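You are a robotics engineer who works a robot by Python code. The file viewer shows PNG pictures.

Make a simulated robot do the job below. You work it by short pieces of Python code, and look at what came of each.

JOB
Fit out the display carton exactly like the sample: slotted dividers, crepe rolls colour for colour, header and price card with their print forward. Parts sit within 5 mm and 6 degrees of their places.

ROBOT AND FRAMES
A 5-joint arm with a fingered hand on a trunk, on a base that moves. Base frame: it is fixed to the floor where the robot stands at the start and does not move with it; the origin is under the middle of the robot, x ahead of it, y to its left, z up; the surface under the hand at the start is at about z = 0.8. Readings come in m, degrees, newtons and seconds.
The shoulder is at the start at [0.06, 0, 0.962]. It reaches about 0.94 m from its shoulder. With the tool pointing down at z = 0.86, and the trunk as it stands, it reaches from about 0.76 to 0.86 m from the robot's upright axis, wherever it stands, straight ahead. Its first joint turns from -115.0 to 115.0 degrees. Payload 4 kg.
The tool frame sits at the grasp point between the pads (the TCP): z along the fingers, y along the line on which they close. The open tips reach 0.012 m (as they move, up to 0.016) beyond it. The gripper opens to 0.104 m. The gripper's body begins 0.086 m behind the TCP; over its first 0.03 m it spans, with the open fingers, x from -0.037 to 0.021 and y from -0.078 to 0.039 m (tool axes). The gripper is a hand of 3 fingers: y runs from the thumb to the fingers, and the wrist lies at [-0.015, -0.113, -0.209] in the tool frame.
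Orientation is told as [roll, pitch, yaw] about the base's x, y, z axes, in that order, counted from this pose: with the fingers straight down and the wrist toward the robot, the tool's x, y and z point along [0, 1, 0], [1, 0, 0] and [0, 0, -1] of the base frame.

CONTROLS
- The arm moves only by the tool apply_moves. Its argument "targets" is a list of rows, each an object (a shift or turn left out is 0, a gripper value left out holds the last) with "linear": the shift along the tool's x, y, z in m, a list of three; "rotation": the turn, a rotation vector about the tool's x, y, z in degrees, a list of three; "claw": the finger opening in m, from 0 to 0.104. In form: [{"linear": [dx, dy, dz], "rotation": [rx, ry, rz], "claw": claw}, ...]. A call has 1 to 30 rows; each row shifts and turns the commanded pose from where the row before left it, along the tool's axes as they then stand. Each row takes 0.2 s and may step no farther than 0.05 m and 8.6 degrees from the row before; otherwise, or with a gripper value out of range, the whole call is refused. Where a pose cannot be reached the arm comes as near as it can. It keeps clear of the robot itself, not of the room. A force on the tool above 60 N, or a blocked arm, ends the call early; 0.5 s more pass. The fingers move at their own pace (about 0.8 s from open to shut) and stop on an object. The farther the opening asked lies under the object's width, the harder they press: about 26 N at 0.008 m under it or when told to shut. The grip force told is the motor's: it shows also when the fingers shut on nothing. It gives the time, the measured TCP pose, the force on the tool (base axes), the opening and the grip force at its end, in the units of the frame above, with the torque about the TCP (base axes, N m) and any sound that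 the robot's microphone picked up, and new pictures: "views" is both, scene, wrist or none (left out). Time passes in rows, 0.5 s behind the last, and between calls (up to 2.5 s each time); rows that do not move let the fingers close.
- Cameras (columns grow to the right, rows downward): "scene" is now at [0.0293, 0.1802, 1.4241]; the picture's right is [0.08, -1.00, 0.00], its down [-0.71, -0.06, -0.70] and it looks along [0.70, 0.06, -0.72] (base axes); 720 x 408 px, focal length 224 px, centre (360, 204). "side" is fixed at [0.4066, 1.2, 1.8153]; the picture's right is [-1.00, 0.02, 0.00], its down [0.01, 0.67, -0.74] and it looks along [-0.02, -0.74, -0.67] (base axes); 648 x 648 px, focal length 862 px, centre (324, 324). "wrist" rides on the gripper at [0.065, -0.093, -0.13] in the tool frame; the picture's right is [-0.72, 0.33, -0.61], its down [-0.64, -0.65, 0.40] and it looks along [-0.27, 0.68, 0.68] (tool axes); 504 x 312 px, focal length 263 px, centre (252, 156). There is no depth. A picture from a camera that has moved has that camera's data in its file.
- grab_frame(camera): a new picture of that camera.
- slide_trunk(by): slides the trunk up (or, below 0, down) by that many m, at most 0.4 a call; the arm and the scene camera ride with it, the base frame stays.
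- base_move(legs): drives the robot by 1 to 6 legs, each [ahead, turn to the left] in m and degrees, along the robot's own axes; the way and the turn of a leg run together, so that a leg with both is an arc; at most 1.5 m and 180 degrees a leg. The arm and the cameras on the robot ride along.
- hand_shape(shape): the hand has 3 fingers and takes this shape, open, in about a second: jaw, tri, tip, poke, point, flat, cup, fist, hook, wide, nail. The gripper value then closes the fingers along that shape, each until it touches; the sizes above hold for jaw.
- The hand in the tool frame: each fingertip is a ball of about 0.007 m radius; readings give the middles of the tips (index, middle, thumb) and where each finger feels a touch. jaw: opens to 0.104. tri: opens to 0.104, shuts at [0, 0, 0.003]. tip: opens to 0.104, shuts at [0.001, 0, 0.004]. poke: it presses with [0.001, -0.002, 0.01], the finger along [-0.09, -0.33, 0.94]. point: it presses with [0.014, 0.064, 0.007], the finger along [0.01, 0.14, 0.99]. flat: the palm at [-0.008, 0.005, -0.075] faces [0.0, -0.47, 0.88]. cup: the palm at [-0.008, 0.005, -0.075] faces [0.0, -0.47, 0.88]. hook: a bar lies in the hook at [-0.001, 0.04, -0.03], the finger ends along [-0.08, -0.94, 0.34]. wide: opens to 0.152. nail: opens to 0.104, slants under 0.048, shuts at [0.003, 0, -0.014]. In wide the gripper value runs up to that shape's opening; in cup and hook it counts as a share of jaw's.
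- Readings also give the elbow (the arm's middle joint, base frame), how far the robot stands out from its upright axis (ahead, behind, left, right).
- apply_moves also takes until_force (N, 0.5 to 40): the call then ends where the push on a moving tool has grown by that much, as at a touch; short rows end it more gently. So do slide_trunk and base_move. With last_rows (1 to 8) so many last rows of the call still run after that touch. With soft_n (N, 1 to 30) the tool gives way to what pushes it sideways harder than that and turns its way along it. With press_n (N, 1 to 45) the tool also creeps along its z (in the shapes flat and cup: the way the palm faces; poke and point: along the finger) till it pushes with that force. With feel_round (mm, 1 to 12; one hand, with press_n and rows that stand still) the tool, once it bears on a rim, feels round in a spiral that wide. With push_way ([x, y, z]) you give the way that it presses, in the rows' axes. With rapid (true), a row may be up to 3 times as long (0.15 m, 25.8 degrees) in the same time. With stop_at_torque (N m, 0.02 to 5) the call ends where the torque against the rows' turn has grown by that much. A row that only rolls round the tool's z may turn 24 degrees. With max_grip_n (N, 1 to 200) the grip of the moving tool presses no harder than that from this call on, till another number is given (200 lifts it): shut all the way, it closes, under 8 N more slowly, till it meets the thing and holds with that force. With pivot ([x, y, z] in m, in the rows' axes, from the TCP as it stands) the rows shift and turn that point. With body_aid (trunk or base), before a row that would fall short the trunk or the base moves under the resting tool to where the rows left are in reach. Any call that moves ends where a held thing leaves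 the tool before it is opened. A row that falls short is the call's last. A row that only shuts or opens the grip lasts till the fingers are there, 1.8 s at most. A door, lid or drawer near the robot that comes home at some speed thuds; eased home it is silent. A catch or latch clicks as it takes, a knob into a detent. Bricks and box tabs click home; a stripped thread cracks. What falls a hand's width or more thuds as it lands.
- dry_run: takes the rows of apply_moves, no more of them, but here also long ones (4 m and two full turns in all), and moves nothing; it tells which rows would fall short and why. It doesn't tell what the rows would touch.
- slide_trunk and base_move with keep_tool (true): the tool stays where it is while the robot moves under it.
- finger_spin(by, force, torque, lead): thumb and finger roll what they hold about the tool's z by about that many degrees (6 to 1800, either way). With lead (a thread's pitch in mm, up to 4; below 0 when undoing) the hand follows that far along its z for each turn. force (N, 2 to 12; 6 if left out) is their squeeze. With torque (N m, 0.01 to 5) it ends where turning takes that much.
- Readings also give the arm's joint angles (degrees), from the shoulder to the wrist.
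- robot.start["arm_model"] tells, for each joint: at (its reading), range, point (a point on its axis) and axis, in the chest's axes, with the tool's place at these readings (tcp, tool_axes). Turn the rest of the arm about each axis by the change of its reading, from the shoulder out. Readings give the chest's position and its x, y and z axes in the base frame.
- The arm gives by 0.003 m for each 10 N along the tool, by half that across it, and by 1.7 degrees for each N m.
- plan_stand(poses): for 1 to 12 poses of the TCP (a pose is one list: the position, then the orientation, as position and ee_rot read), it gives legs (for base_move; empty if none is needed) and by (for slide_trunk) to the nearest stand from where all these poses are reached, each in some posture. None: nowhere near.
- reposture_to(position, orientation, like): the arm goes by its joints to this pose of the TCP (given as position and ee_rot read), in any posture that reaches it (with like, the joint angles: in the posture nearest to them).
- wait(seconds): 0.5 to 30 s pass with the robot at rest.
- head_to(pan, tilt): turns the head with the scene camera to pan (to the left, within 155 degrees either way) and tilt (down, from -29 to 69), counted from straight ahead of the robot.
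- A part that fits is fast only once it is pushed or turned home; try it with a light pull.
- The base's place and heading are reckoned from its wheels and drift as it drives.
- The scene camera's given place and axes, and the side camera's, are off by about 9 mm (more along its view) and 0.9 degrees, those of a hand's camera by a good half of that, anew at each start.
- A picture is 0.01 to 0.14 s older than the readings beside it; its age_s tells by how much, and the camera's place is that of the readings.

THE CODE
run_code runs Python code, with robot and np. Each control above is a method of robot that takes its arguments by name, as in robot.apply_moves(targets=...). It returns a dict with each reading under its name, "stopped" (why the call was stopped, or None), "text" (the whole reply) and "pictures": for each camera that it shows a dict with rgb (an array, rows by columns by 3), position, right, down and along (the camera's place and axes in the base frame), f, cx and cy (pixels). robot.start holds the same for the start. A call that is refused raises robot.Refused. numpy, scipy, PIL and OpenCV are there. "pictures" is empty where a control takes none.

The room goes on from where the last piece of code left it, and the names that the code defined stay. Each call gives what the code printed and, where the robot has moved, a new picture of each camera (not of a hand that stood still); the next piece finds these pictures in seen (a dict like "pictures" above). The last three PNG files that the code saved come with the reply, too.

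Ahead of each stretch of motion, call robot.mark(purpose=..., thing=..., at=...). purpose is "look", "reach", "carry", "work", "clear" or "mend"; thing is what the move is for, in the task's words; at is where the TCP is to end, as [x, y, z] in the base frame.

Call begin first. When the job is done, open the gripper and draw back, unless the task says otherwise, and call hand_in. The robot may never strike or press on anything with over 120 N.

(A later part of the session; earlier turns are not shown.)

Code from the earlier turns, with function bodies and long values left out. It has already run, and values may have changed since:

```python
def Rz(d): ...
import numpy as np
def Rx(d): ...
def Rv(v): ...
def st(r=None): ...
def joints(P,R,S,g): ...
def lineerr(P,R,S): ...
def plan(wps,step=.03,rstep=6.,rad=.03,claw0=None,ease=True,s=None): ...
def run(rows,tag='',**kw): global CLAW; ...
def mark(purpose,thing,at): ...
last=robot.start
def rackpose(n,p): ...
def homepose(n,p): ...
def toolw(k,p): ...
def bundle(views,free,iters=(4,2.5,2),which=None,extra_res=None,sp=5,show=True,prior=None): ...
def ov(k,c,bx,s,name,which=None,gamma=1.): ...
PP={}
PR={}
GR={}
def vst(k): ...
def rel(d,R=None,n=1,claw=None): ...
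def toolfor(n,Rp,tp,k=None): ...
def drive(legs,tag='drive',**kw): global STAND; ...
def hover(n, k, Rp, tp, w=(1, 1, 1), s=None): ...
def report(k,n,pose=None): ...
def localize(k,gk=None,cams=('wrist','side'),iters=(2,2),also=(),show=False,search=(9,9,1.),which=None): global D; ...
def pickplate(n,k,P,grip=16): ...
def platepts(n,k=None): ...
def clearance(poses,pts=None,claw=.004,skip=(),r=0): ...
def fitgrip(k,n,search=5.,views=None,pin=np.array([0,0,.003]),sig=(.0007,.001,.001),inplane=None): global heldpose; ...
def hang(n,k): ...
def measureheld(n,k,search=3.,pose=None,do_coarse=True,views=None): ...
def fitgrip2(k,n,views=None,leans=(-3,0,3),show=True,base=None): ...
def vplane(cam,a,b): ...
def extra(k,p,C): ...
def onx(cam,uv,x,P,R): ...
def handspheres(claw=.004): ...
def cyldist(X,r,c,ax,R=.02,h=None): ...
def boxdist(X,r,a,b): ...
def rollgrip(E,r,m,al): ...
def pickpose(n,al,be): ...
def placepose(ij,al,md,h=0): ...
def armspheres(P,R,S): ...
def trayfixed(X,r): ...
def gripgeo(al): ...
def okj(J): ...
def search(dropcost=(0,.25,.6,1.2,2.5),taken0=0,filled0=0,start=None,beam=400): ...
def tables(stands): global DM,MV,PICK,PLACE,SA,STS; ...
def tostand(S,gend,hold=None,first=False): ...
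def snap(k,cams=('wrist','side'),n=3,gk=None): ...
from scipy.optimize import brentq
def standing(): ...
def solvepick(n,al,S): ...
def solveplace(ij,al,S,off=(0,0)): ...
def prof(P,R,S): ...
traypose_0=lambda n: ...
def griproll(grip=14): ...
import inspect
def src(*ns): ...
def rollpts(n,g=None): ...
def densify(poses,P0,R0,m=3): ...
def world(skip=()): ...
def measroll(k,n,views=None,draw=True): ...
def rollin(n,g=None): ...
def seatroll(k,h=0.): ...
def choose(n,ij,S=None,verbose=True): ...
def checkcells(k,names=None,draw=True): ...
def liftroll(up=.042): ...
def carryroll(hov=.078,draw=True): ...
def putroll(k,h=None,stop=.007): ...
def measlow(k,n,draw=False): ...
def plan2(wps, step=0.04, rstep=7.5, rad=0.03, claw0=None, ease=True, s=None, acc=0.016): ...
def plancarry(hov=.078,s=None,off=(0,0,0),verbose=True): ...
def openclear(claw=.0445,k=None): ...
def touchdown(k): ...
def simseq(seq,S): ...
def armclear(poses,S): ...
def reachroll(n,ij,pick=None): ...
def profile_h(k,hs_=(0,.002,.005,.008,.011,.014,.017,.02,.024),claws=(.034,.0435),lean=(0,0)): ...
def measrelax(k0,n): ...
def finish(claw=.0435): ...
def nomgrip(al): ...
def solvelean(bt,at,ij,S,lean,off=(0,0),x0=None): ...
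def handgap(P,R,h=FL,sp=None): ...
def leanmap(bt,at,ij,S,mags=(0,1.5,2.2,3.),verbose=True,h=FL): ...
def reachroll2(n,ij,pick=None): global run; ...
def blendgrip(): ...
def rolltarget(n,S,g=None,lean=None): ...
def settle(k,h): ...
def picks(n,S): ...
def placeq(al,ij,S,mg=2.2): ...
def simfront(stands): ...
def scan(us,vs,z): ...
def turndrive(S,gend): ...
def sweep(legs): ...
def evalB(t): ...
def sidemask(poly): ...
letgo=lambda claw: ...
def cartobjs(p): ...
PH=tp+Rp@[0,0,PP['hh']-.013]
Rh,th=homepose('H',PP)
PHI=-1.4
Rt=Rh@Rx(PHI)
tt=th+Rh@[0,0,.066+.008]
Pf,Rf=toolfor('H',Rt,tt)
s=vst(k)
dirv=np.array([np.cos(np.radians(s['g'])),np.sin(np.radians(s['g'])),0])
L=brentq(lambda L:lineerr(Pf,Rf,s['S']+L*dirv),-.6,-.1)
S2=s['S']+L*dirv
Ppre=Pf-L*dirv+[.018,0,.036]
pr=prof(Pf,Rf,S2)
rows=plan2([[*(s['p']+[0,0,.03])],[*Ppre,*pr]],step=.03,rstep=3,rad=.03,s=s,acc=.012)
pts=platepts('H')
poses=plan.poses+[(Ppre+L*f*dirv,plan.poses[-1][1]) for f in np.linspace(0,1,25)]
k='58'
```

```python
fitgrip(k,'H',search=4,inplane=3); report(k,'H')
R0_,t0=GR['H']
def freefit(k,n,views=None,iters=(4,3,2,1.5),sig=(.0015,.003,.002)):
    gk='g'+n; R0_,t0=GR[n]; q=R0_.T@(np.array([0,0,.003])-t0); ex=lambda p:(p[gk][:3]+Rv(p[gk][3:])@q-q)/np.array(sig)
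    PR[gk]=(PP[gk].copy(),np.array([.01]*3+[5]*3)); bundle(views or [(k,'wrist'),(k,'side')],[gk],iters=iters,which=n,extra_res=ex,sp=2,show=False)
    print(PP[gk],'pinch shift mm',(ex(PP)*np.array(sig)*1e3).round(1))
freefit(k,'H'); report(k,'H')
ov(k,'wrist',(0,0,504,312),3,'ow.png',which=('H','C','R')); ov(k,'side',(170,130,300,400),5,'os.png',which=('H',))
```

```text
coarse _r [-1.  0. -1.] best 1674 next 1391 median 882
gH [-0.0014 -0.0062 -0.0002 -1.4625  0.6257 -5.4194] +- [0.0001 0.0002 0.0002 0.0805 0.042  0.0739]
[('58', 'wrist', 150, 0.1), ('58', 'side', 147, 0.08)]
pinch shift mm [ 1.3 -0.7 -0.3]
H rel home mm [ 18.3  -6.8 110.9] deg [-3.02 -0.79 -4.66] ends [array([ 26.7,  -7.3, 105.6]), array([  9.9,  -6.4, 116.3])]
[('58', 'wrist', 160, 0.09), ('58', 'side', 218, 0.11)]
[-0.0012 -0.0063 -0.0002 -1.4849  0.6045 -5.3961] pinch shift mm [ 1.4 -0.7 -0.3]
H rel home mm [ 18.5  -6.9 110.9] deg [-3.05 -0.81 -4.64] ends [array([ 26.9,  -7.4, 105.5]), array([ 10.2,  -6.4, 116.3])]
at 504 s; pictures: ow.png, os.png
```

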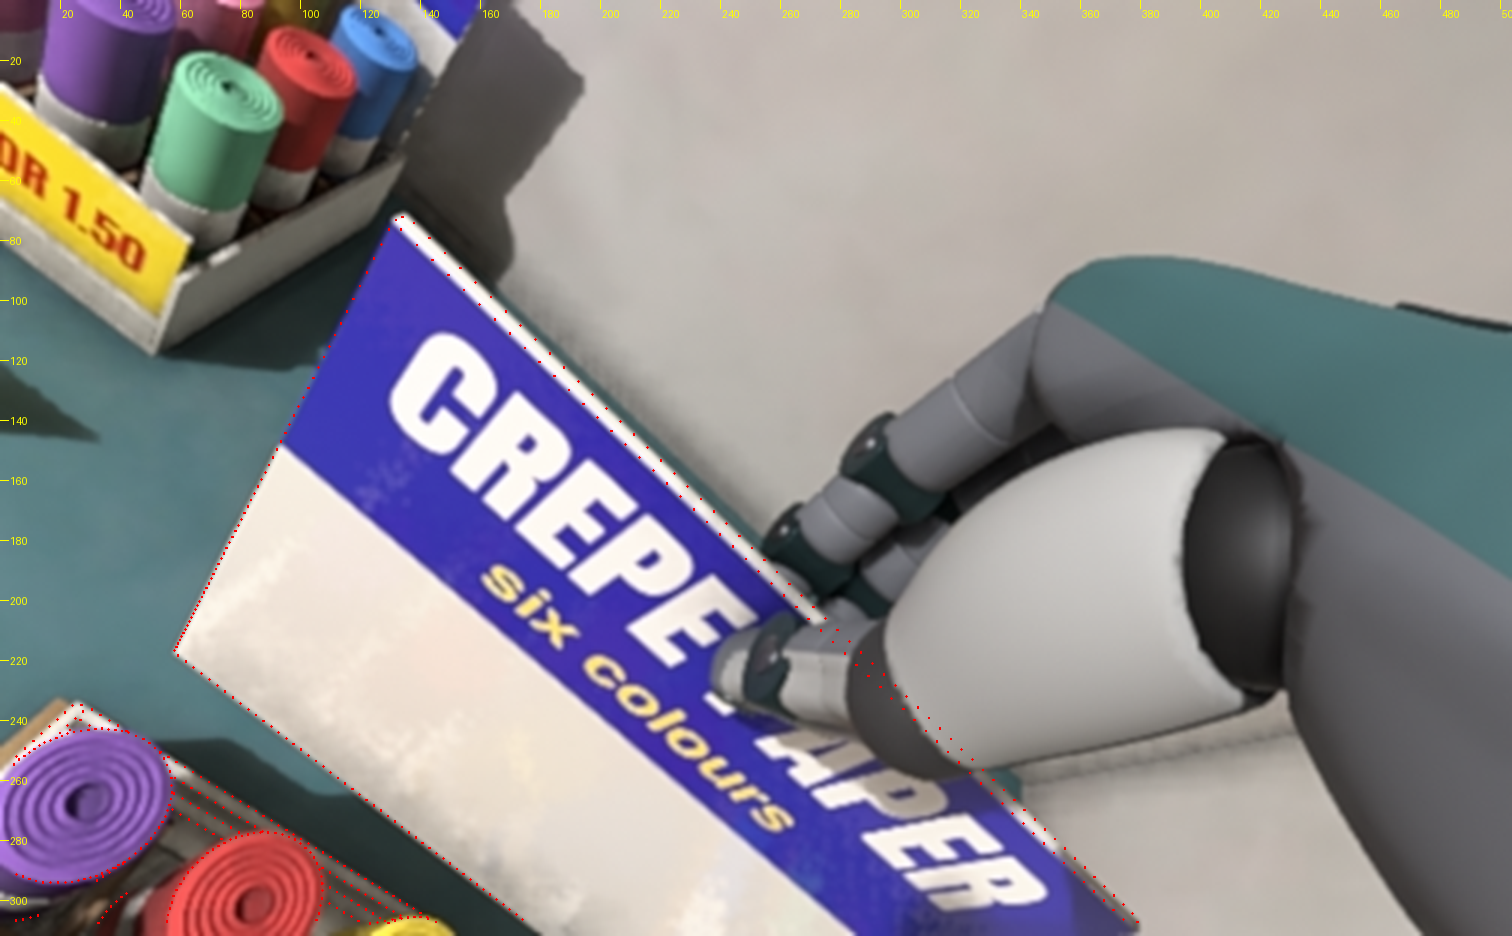

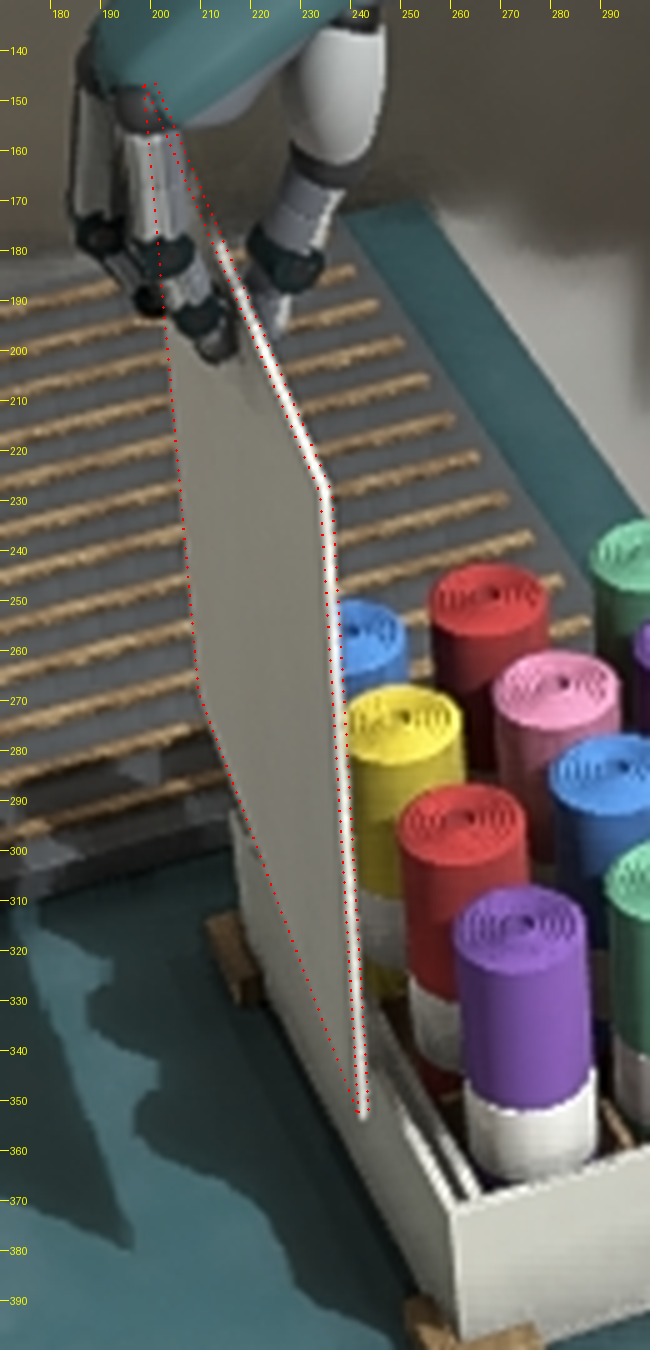

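```python
k2='59'; snap(k2,n=8); PP['e'+k2]=PP['e'+k].copy(); freefit(k2,'H',iters=(2,1.5)); report(k2,'H')
P,pi,ro,s=hover('H',k2,Rh@Rx(PHI),th+Rh@[0,0,.074],w=(.02,1,1))
```

```text
[('59', 'wrist', 159, 0.17), ('59', 'side', 220, 0.11)]
[-0.0013 -0.0063 -0.0004 -1.5034  0.6616 -5.3865] pinch shift mm [ 1.6 -0.6 -0.5]
H rel home mm [ 18.5  -6.9 110.7] deg [-3.07 -0.75 -4.63] ends [array([ 26.8,  -7.4, 105.3]), array([ 10.1,  -6.4, 116.1])]
target [ 0.5494 -0.0334  1.1032] -3.37 -8.02 left error (in-plane, lean, yaw) [-4.28  0.   -0.  ]
at 504 s; pictures: none, as the robot has not moved
```

```python
PHI=-1.6; Rt=Rh@Rx(PHI); tt=th+Rh@[0,0,.066+.008]
Pf,Rf=toolfor('H',Rt,tt); s=vst(k2); dirv=np.array([np.cos(np.radians(s['g'])),np.sin(np.radians(s['g'])),0])
L=brentq(lambda L:lineerr(Pf,Rf,s['S']+L*dirv),-.3,.1); S2=s['S']+L*dirv; print('L',L,'S2',S2,'J',joints(Pf,Rf,S2,s['g']))
Ppre=Pf-L*dirv+[.008,0,.012]; pr=prof(Pf,Rf,S2); print(Ppre,pr)
rows=plan2([[*Ppre,*pr]],step=.02,rstep=2,s=s,acc=.007); print(len(rows),plan.bad)
pts=platepts('H'); poses=plan.poses+[(Ppre+L*f*dirv,plan.poses[-1][1]) for f in np.linspace(0,1,12)]; clearance(poses,pts)
mark('carry','header',th+[0,0,PP['hh']-.013])
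run(rows,'square H'); drive([[float(L),0.]])
k='60'; snap(k,n=8); localize(k,search=(4.5,4.5,.5),which=tuple(['C','B','R','Y','S','L','P'])); print(st()['S'])
fitgrip(k,'H',search=3,inplane=2,sig=(.002,.001,.001)); freefit(k,'H',iters=(2,1.5)); report(k,'H')
ov(k,'wrist',(0,160,250,312),6,'ow.png',which=('H','C','R')); ov(k,'side',(190,240,300,400),8,'os.png',which=('H','C'))
```

```text
L -0.078788140308098 S2 [-0.1244 -0.1087  1.0412] J [67.304  28.3765 70.1469 40.9831 -1.7211  0.6111]
[0.5828 0.025  1.1162] [np.float64(-3.493477338967546), np.float64(-1.7211077729418853)]
6 False
clear: hand (9, None, None, 0) part (0.0172, 'Cb', 100, 17) of 18
square H t 505.2 p [0.5832 0.0232 1.1157] hpr [ 3.6 -3.6 -1.9] F [-0.8 -0.5  0.6] T [0.   0.03 0.03] w 0.0 gf 16.5 | stop: None
    ['touch: [[0.0043, 0.0024, 0.0032], [-0.0115, 0.0011, 0.004], [-0.0012, 0.0003, 0.0027]]', "joints allow a turn about the tool's z of: [0.0, 0.0]"]
drive t 506.6 p [ 0.5578 -0.0504  1.1157] hpr [ 3.6 -3.6 -1.8] F [ 1.  -0.5 -0.7] T [ 0.    0.01 -0.02] w 0.0 gf 15.8 | stop: None
    ['touch: [[0.0049, 0.0021, 0.003], [-0.0117, 0.0014, 0.0027], [-0.0011, -0.0023, 0.003]]']
   base [-0.1439 -0.165   1.0401] 71.21
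coarse e60 [0.     0.0015 0.    ] best 1147 next 959 median 891
[('60', 'wrist', 117, 0.31), ('60', 'side', 820, 0.18)]
D [ 0.0128  0.0017 -0.7465] e [-0.   0.   0.1] 
[-0.1244 -0.1086  1.0401]
coarse _r [ 0.  -0.5  0.5] best 1591 next 1355 median 997
gH [-0.0009 -0.0059 -0.0003 -1.2933  0.5046 -4.3424] +- [0.0002 0.0002 0.0002 0.0737 0.0536 0.0843]
[('60', 'wrist', 145, 0.17), ('60', 'side', 151, 0.13)]
pinch shift mm [ 1.3 -1.  -0.4]
[('60', 'wrist', 154, 0.15), ('60', 'side', 212, 0.09)]
[-0.0007 -0.0059 -0.0005 -1.2699  0.4905 -4.3487] pinch shift mm [ 1.4 -1.1 -0.5]
H rel home mm [ 9.3  0.4 85.9] deg [-1.42 -0.26  1.17] ends [array([ 7.2,  0.3, 83.4]), array([11.4,  0.4, 88.5])]
at 507 s; pictures: scene, wrist, side, ow.png, os.png
```

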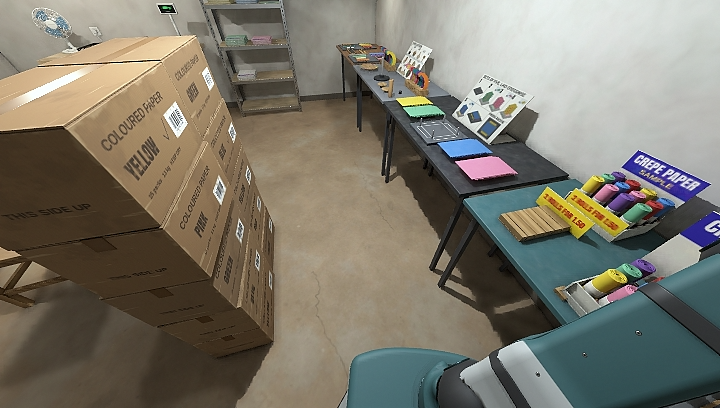

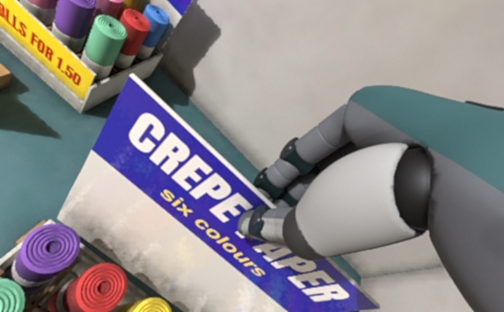

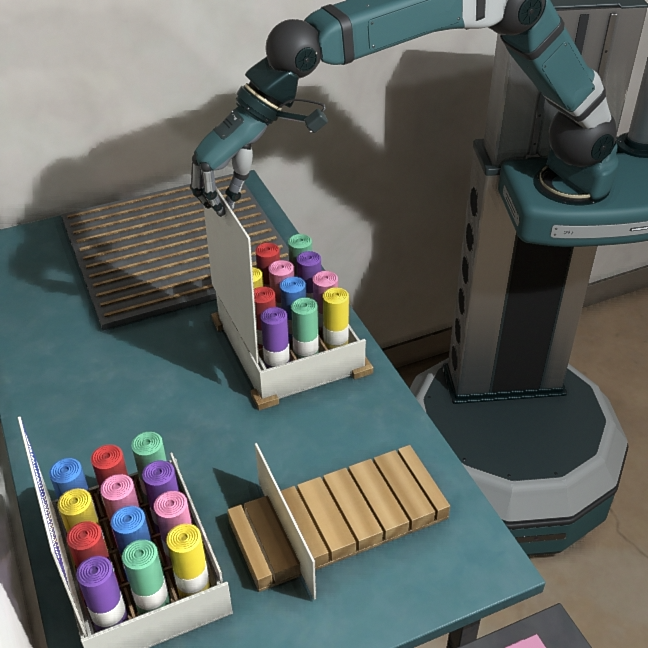

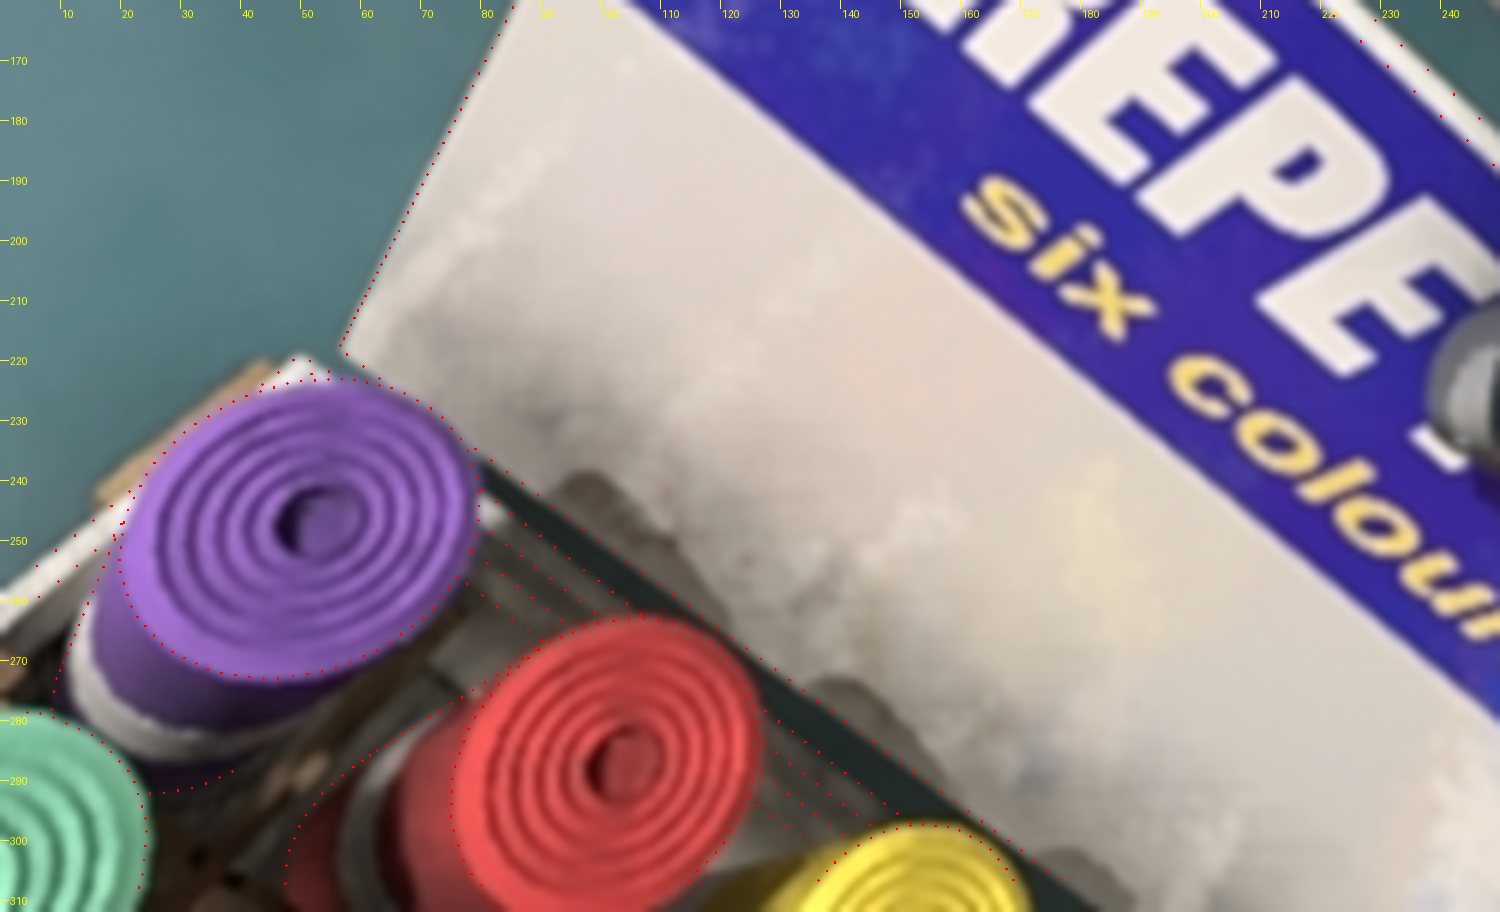

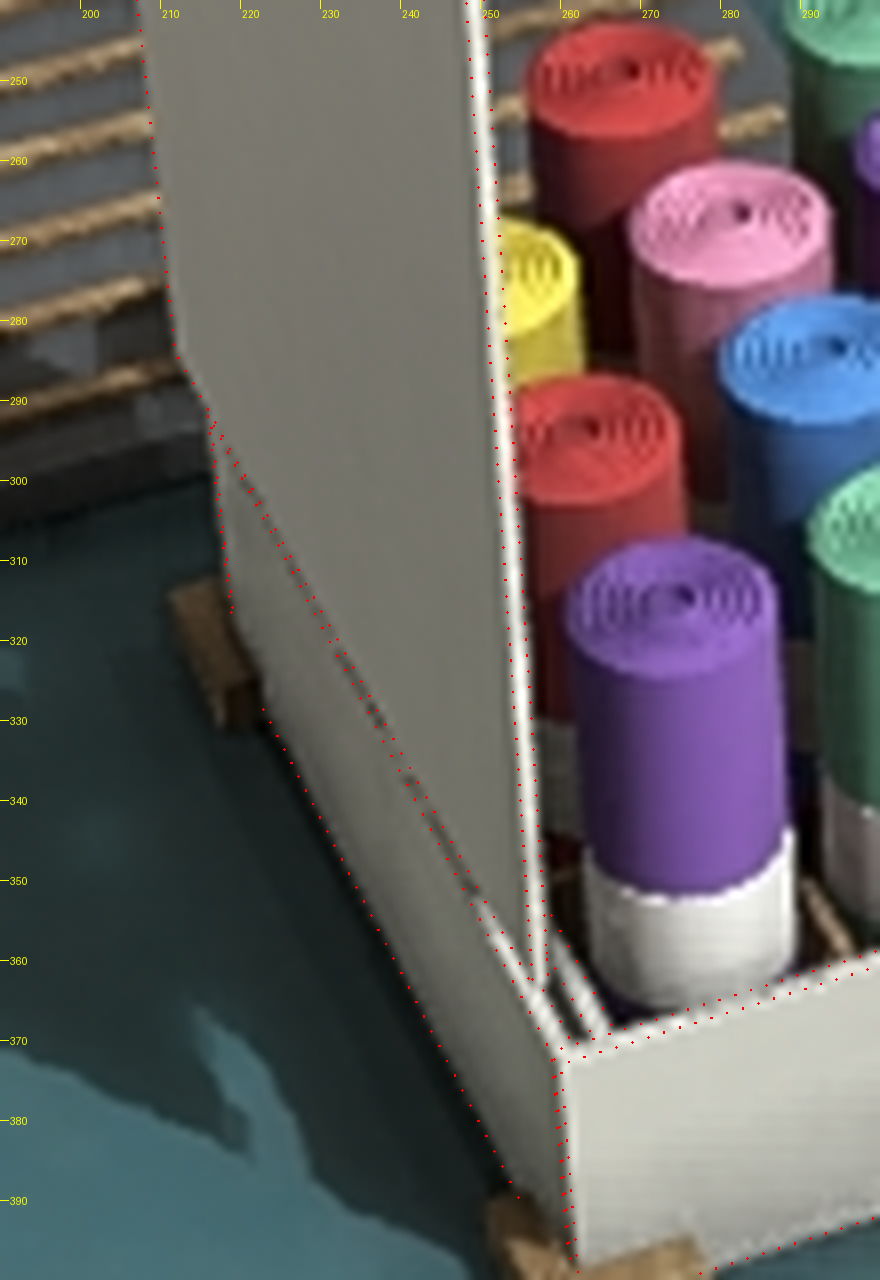

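```python
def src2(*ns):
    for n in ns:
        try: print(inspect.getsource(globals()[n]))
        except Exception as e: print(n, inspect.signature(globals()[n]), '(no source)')
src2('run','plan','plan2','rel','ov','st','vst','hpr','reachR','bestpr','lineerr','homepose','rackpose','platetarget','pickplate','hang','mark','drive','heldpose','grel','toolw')
```

```text
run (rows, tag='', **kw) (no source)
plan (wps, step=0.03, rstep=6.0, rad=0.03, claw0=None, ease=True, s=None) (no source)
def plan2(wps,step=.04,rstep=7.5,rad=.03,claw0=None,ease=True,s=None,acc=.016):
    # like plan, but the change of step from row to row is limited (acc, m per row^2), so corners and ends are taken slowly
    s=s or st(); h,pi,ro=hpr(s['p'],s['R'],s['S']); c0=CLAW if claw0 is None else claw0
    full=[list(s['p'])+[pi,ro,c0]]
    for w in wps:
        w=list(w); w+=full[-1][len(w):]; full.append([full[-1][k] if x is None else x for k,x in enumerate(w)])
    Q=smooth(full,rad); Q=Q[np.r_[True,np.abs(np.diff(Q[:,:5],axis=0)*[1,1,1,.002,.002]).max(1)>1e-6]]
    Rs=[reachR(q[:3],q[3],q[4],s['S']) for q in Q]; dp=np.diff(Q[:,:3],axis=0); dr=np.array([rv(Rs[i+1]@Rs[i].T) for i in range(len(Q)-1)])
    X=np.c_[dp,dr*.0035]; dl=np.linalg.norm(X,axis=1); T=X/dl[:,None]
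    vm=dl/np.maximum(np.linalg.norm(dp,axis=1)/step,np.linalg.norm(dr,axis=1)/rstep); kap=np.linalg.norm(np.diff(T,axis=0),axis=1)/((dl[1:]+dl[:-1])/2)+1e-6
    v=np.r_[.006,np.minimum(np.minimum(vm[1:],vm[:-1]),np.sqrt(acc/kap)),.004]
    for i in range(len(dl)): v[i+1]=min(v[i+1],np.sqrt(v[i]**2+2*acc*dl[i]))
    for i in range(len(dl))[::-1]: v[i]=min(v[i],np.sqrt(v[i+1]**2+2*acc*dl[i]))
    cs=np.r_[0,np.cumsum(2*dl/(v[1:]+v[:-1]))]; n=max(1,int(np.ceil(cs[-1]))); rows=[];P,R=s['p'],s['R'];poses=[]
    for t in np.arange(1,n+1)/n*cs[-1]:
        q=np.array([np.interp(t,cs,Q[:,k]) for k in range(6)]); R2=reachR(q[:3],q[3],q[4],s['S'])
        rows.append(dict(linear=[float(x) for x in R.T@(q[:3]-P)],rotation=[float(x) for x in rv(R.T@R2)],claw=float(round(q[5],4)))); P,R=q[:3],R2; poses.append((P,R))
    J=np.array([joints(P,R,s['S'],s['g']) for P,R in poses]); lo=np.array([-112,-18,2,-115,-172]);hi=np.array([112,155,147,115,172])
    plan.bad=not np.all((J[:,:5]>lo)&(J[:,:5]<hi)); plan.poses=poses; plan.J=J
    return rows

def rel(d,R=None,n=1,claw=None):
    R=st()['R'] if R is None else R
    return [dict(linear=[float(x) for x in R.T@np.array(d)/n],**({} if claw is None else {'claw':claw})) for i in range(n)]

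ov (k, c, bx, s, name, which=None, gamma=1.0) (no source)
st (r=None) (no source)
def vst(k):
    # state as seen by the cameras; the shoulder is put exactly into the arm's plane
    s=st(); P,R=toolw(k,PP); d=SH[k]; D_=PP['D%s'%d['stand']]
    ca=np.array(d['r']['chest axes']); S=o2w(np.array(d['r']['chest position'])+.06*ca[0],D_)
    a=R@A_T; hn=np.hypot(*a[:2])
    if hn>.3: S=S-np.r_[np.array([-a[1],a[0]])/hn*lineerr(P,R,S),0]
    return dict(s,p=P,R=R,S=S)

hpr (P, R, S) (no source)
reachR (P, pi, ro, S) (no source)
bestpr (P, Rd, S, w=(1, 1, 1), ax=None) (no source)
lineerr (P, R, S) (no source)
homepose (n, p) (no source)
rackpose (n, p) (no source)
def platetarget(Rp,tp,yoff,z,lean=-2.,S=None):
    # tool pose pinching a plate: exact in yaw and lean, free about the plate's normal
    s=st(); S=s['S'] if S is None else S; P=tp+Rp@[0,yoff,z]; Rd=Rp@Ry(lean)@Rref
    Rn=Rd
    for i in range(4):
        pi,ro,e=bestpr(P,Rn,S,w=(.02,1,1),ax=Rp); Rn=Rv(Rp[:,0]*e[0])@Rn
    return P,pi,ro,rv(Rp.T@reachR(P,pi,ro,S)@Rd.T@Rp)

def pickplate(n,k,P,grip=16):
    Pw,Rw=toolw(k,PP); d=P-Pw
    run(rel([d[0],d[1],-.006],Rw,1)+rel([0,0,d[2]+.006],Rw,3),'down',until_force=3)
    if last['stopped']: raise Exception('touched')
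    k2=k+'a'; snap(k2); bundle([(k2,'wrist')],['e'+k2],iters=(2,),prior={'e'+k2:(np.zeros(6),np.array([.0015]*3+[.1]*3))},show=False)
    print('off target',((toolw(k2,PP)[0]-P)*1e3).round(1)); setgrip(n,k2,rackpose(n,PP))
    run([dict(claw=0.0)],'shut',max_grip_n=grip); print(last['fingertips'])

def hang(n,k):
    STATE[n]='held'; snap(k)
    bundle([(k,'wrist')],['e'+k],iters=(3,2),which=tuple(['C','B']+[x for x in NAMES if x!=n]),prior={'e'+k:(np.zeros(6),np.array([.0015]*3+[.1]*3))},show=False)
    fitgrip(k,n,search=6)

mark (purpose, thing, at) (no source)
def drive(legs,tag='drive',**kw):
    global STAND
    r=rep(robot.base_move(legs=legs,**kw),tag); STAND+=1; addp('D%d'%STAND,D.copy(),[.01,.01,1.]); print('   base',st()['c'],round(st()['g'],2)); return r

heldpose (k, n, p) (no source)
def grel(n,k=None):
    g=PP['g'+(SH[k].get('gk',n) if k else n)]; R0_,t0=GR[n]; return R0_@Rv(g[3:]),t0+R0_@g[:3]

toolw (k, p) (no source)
at 507 s; pictures: none, as the robot has not moved
```

```python
k='60'
report(k,'H')
print(Rh,th,PP['Lh'], PP.get('Hh'))
ov(k,'wrist',(0,0,504,312),2.4,'a.png',gamma=.8)
ov(k,'side',(150,200,450,500),3.5,'b.png')
print(PP['C'], [ (x,PP[x]) for x in PP if len(x)<=3 and not x.startswith(('e','D','g'))])
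```

```text
H rel home mm [ 9.3  0.4 85.9] deg [-1.42 -0.26  1.17] ends [array([ 7.2,  0.3, 83.4]), array([11.4,  0.4, 88.5])]
[[ 1.      0.0038  0.    ]
 [-0.0038  1.      0.    ]
 [ 0.      0.      1.    ]] [ 0.5505 -0.0566  0.8042] 0.20567660932071472 None
Traceback (most recent call last):
  File "code162", line 4, in <module>
    ov(k,'wrist',(0,0,504,312),2.4,'a.png',gamma=.8)
    ~~^^^^^^^^^^^^^^^^^^^^^^^^^^^^^^^^^^^^^^^^^^^^^^
  File "code2", line 14, in zoom
    im=Image.fromarray(a).crop(box); im=im.resize((im.width*s,im.height*s),Image.LANCZOS)
                                        ~~~~~~~~~^^^^^^^^^^^^^^^^^^^^^^^^^^^^^^^^^^^^^^^^
TypeError: 'float' object cannot be interpreted as an integer
at 507 s; pictures: none, as the robot has not moved
```

```python
ov(k,'wrist',(0,0,504,312),3,'a.png',gamma=.8)
ov(k,'side',(150,200,450,500),3,'b.png')
print([ (x,PP[x]) for x in PP if len(x)<=3 and not x.startswith(('e','D','g'))])
```

```text
[('z0', 0.8002477020116653), ('cd', array([0.1805, 0.2169, 0.07  ])), ('tw', 0.004), ('hl', 0.024516281163426037), ('rp', 0.040035019756036114), ('rb', array([0.1197, 0.0294, 0.0047, 0.0194])), ('zb', 0.006463932667371353), ('rS1', array([ 0.0001, -0.0001, -0.0331,  0.2468])), ('rS2', array([ 0.0003, -0.0001, -0.0984,  0.1436])), ('rS3', array([ 0.0003,  0.0001,  0.023 , -0.0626])), ('rL1', array([ 0.0003, -0.0004, -0.0765,  0.0213])), ('rL2', array([ 0.0003, -0.0004, -0.0147,  0.074 ])), ('rP', array([-0.0001, -0.0004, -0.0371,  0.2209])), ('rH', array([-0.0001, -0.0004, -0.0554,  1.5013])), ('Ls', 0.15228984594619058), ('Ll', 0.20492252178464218), ('Lp', 0.20475889508290257), ('Lh', 0.20567660932071472), ('hd', 0.06086894888354445), ('hp', 0.08686936320118673), ('hh', 0.23851757965889162), ('td', 0.0032), ('tc', 0.0032), ('sw',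 0.0043142525083953425), ('ch', 0.007815852414474243), ('cw', 0.0025787569167988558), ('hL1', array([ 0.0001,  0.0011,  0.0011, -0.0209,  0.2842,  0.0556])), ('hL2', array([ 0.    , -0.0001,  0.0007, -0.0089,  0.0813,  0.0581])), ('hS3', array([ 0.0001,  0.0001,  0.0006, -0.2249,  0.0286,  0.847 ])), ('hS2', array([ 0.0003,  0.0004,  0.0007, -0.4648,  0.1408,  0.8657])), ('trp', array([0.0597, 0.0947, 0.0333])), ('rr', 0.019962710249678176), ('hr', 0.1471661413488444), ('tb', array([ 0.1891,  0.0358, -0.3348,  0.0132])), ('hS1', array([-0.0003,  0.0004,  0.0002, -0.2778,  0.6246,  1.136 ])), ('sz', 0.003598139846497731), ('fr', array([ 0.    ,  0.0002,  0.0001,  0.0003, -0.0006])), ('bk', array([-0.    ,  0.0005, -0.0005, -0.    ]))]
at 507 s; pictures: a.png, b.png
```

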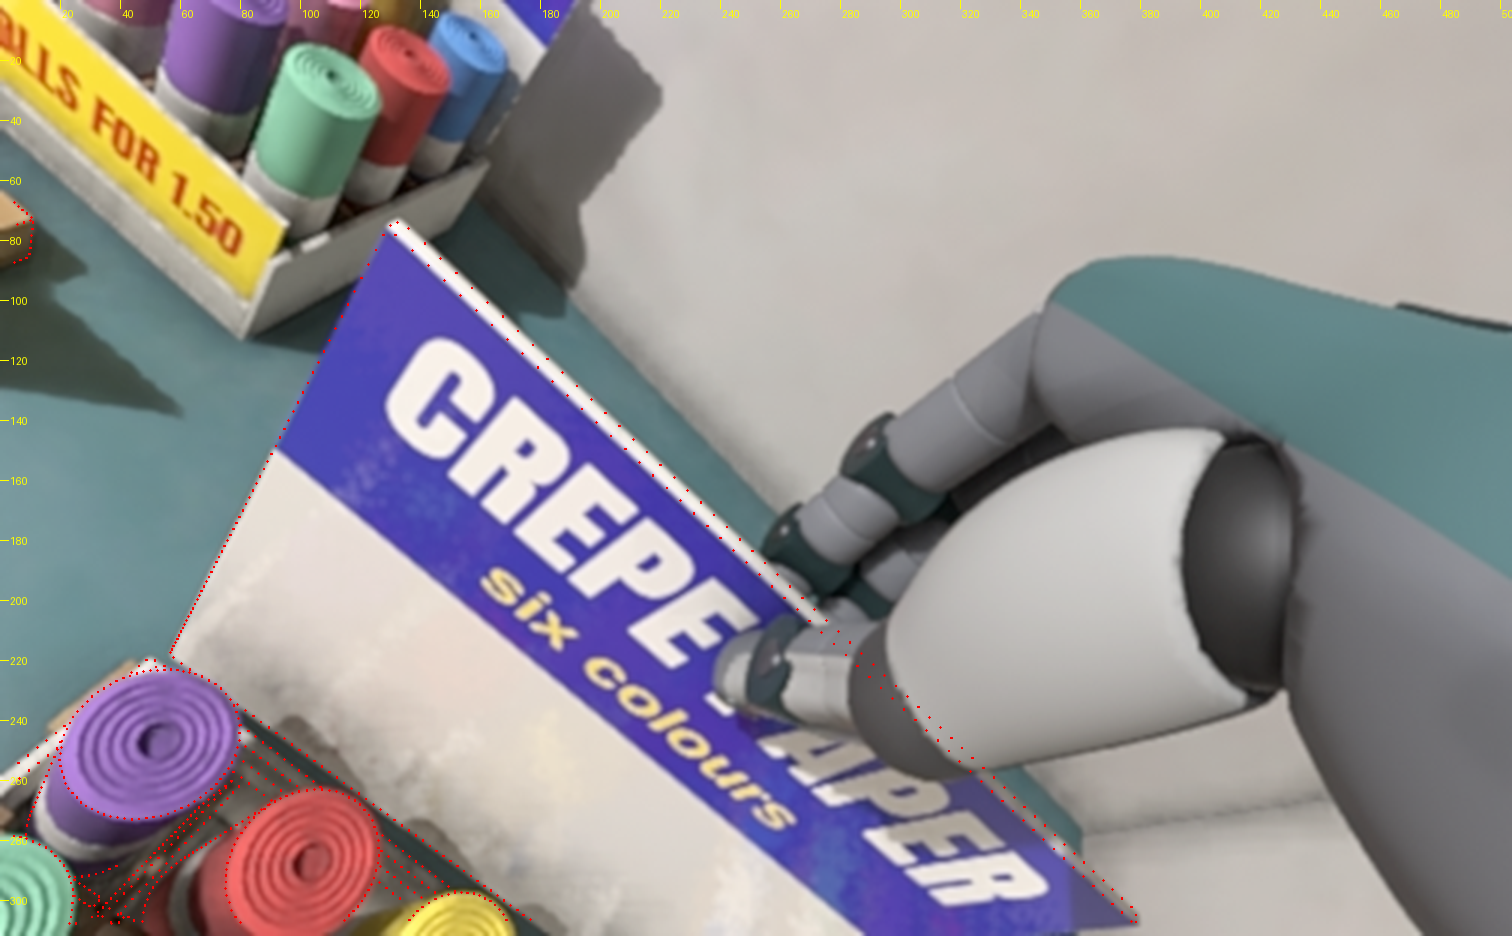

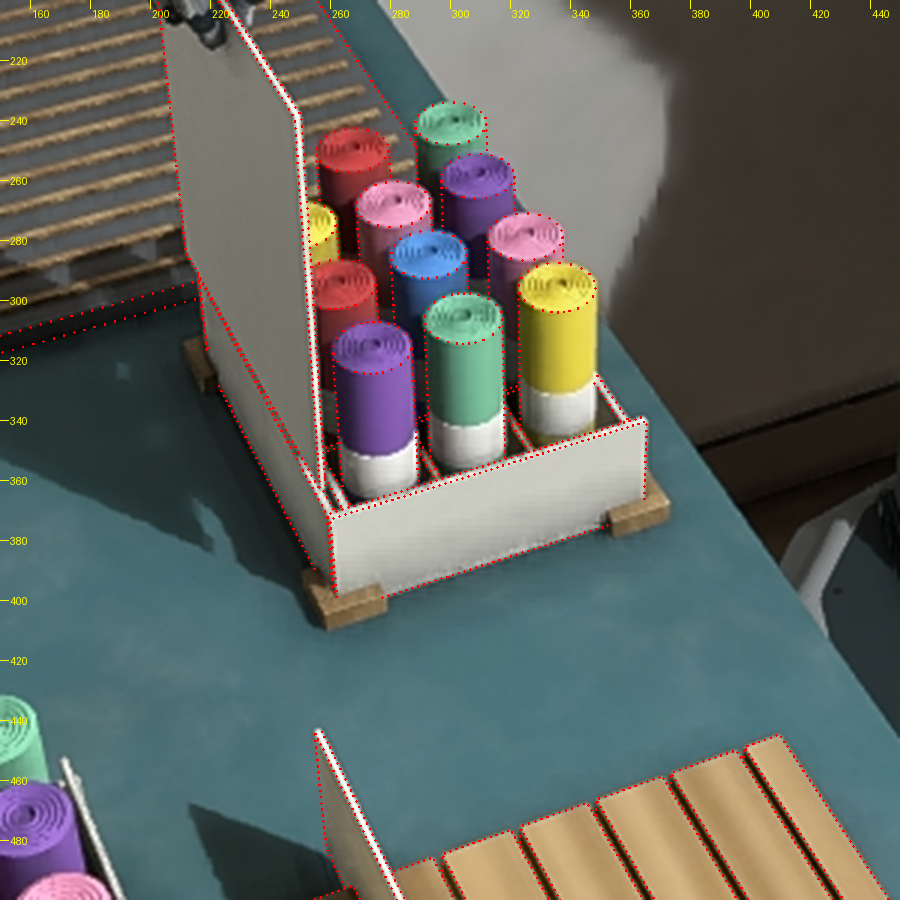

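```python
Rt=Rh@Rv(np.array([-1.42,0,0]))
P,pi,ro,s=hover('H','60',Rt,th+Rh@[0,0,.0725],w=(.02,1,1))
rows=plan2([[*P,pi,ro]],step=.008,s=s); print(len(rows),plan.bad)
run(rows,'over slot')
k='61'; snap(k)
bundle([(k,'wrist'),(k,'side')],['e'+k],iters=(3,2),which=tuple(['C','B','R']),prior={'e'+k:(np.zeros(6),np.array([.0015]*3+[.1]*3))},show=False)
print(PP['e'+k]); freefit(k,'H'); report(k,'H')
ov(k,'wrist',(0,180,200,312),7,'a.png',gamma=.8)
ov(k,'side',(195,280,295,400),9,'b.png')
```

```text
target [ 0.5495 -0.0527  1.1028] -3.39 -0.63 left error (in-plane, lean, yaw) [0.76 0.   0.  ]
3 False
over slot t 507.7 p [ 0.5476 -0.0521  1.1016] hpr [ 3.5 -3.6 -0.8] F [ 0.4 -0.2 -0.9] T [-0.01 -0.03  0.01] w 0.0 gf 16.2 | stop: None
    ['touch: [[0.0043, 0.0017, 0.0028], [-0.0121, 0.0015, 0.0029], [-0.001, -0.002, 0.0034]]', "joints allow a turn about the tool's z of: [0.0, 0.0]"]
[('61', 'wrist', 99, 0.28), ('61', 'side', 718, 0.19)]
[ 0.0011  0.0003  0.0001 -0.0217  0.0005  0.0148]
[('61', 'wrist', 108, 0.12), ('61', 'side', 222, 0.08)]
[-0.0015 -0.0067 -0.0002 -1.4952  0.6569 -4.4007] pinch shift mm [ 1.3 -1.1 -0.3]
H rel home mm [-0.1 -0.4 72.2] deg [-0.86 -0.07 -0.03] ends [array([-0. , -0.4, 70.7]), array([-0.1, -0.4, 73.8])]
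at 508 s; pictures: scene, wrist, side, a.png, b.png
```

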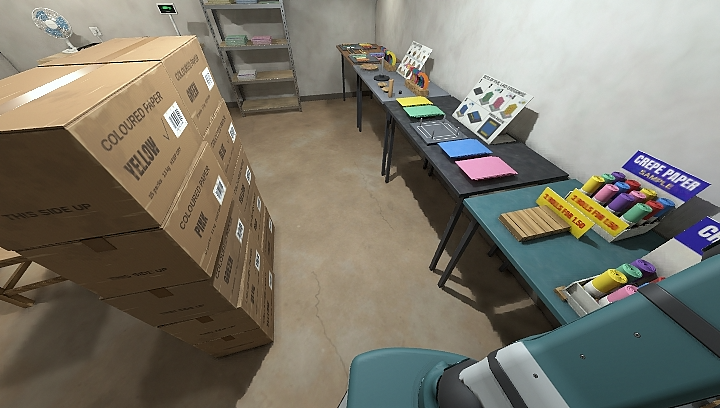

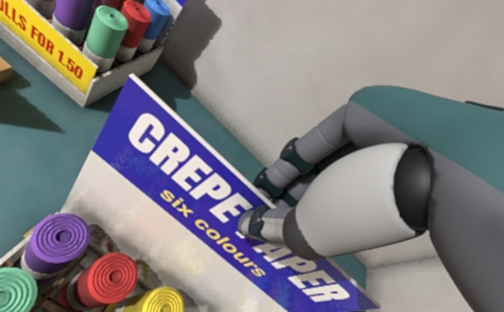

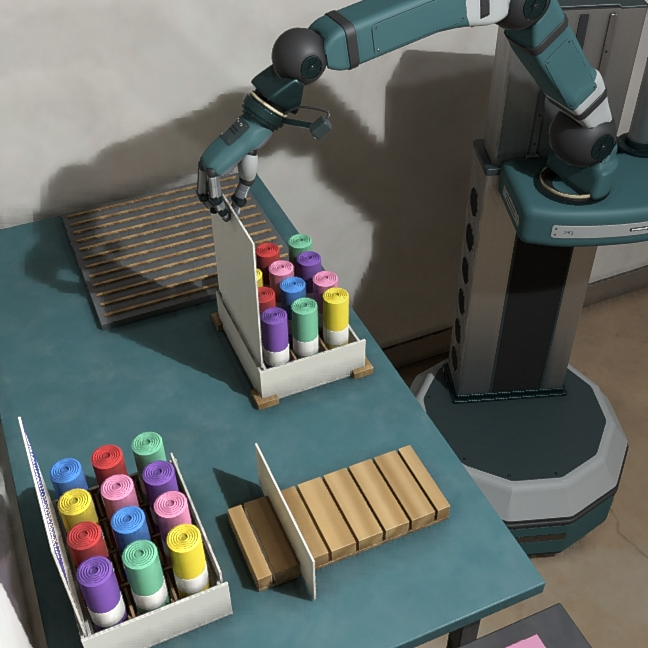

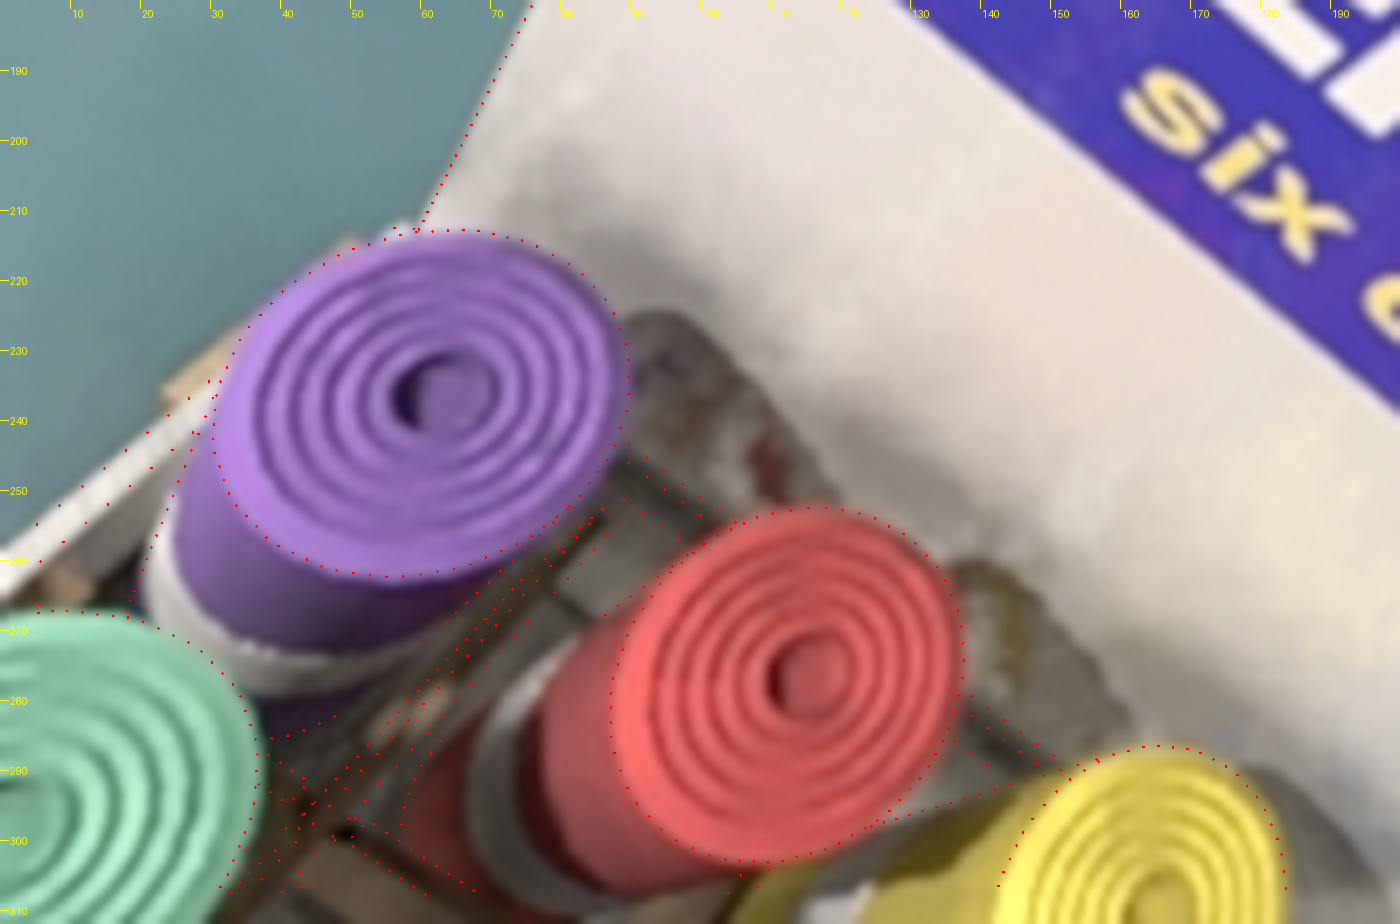

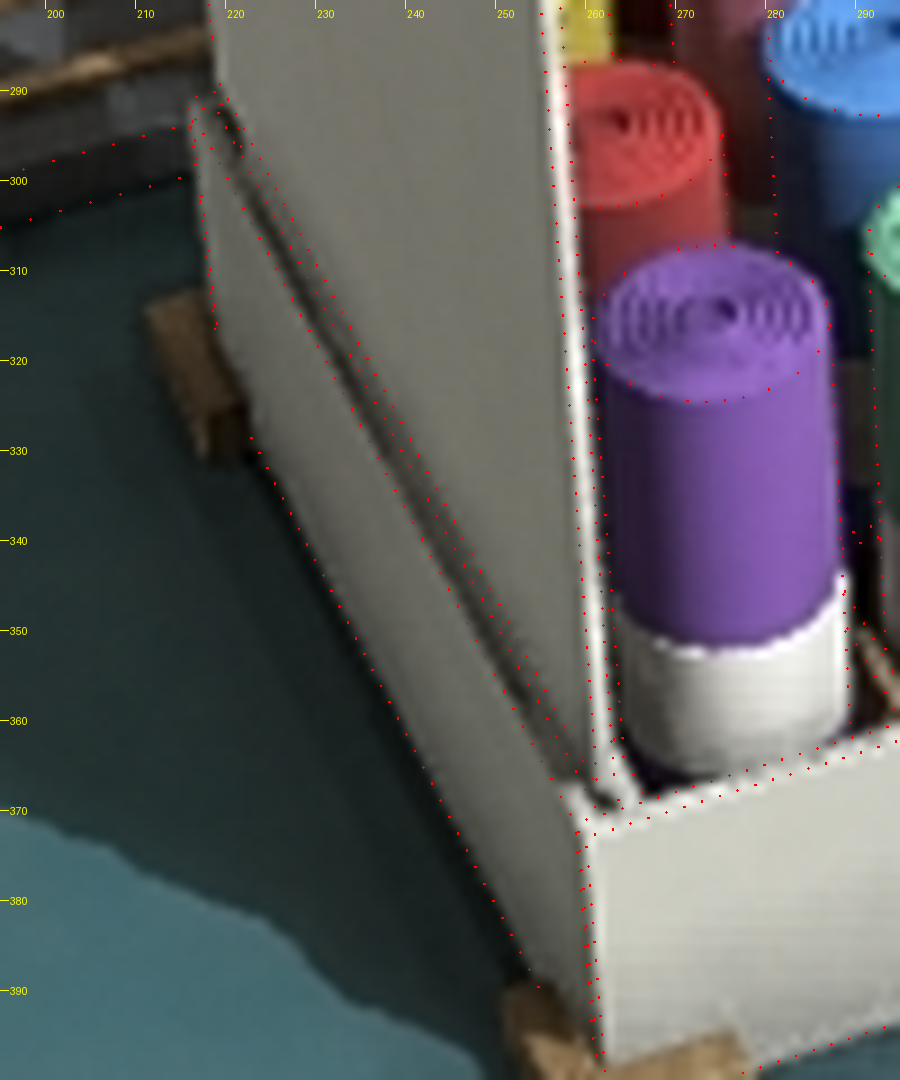

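```python
Pw,Rw=toolw(k,PP)
run(rel([0.0001,.0004,-.003],Rw,1)+rel([0,0,-.015],Rw,5),'enter',until_force=2)
k='62'; snap(k)
bundle([(k,'wrist'),(k,'side')],['e'+k],iters=(3,2),which=tuple(['C','B','R']),prior={'e'+k:(np.zeros(6),np.array([.0015]*3+[.1]*3))},show=False)
print(PP['e'+k]); freefit(k,'H'); report(k,'H')
ov(k,'side',(195,280,295,400),9,'b.png')
```

```text
enter t 509.3 p [ 0.5485 -0.0527  1.0848] hpr [ 3.6 -3.7 -0.7] F [-0.3  0.8 -0.3] T [ 0.02  0.06 -0.03] w 0.0 gf 15.5 | stop: None
    ['touch: [[0.0044, 0.0024, 0.0023], [-0.01, 0.0005, 0.003], [-0.0006, -0.0016, 0.003]]', "joints allow a turn about the tool's z of: [0.0, 0.0]"]
[('62', 'wrist', 106, 0.34), ('62', 'side', 714, 0.19)]
[ 0.0011  0.      0.0004 -0.0236 -0.004   0.0125]
[('62', 'wrist', 97, 0.14), ('62', 'side', 168, 0.09)]
[-0.0015 -0.0041 -0.0002 -0.8691  0.6723 -3.9289] pinch shift mm [ 1.3 -0.9 -0.3]
H rel home mm [ 0.2  1.5 54. ] deg [-0.32 -0.07  0.36] ends [array([-0.4,  1.5, 53.5]), array([ 0.9,  1.5, 54.6])]
at 509 s; pictures: scene, wrist, side, b.png
```

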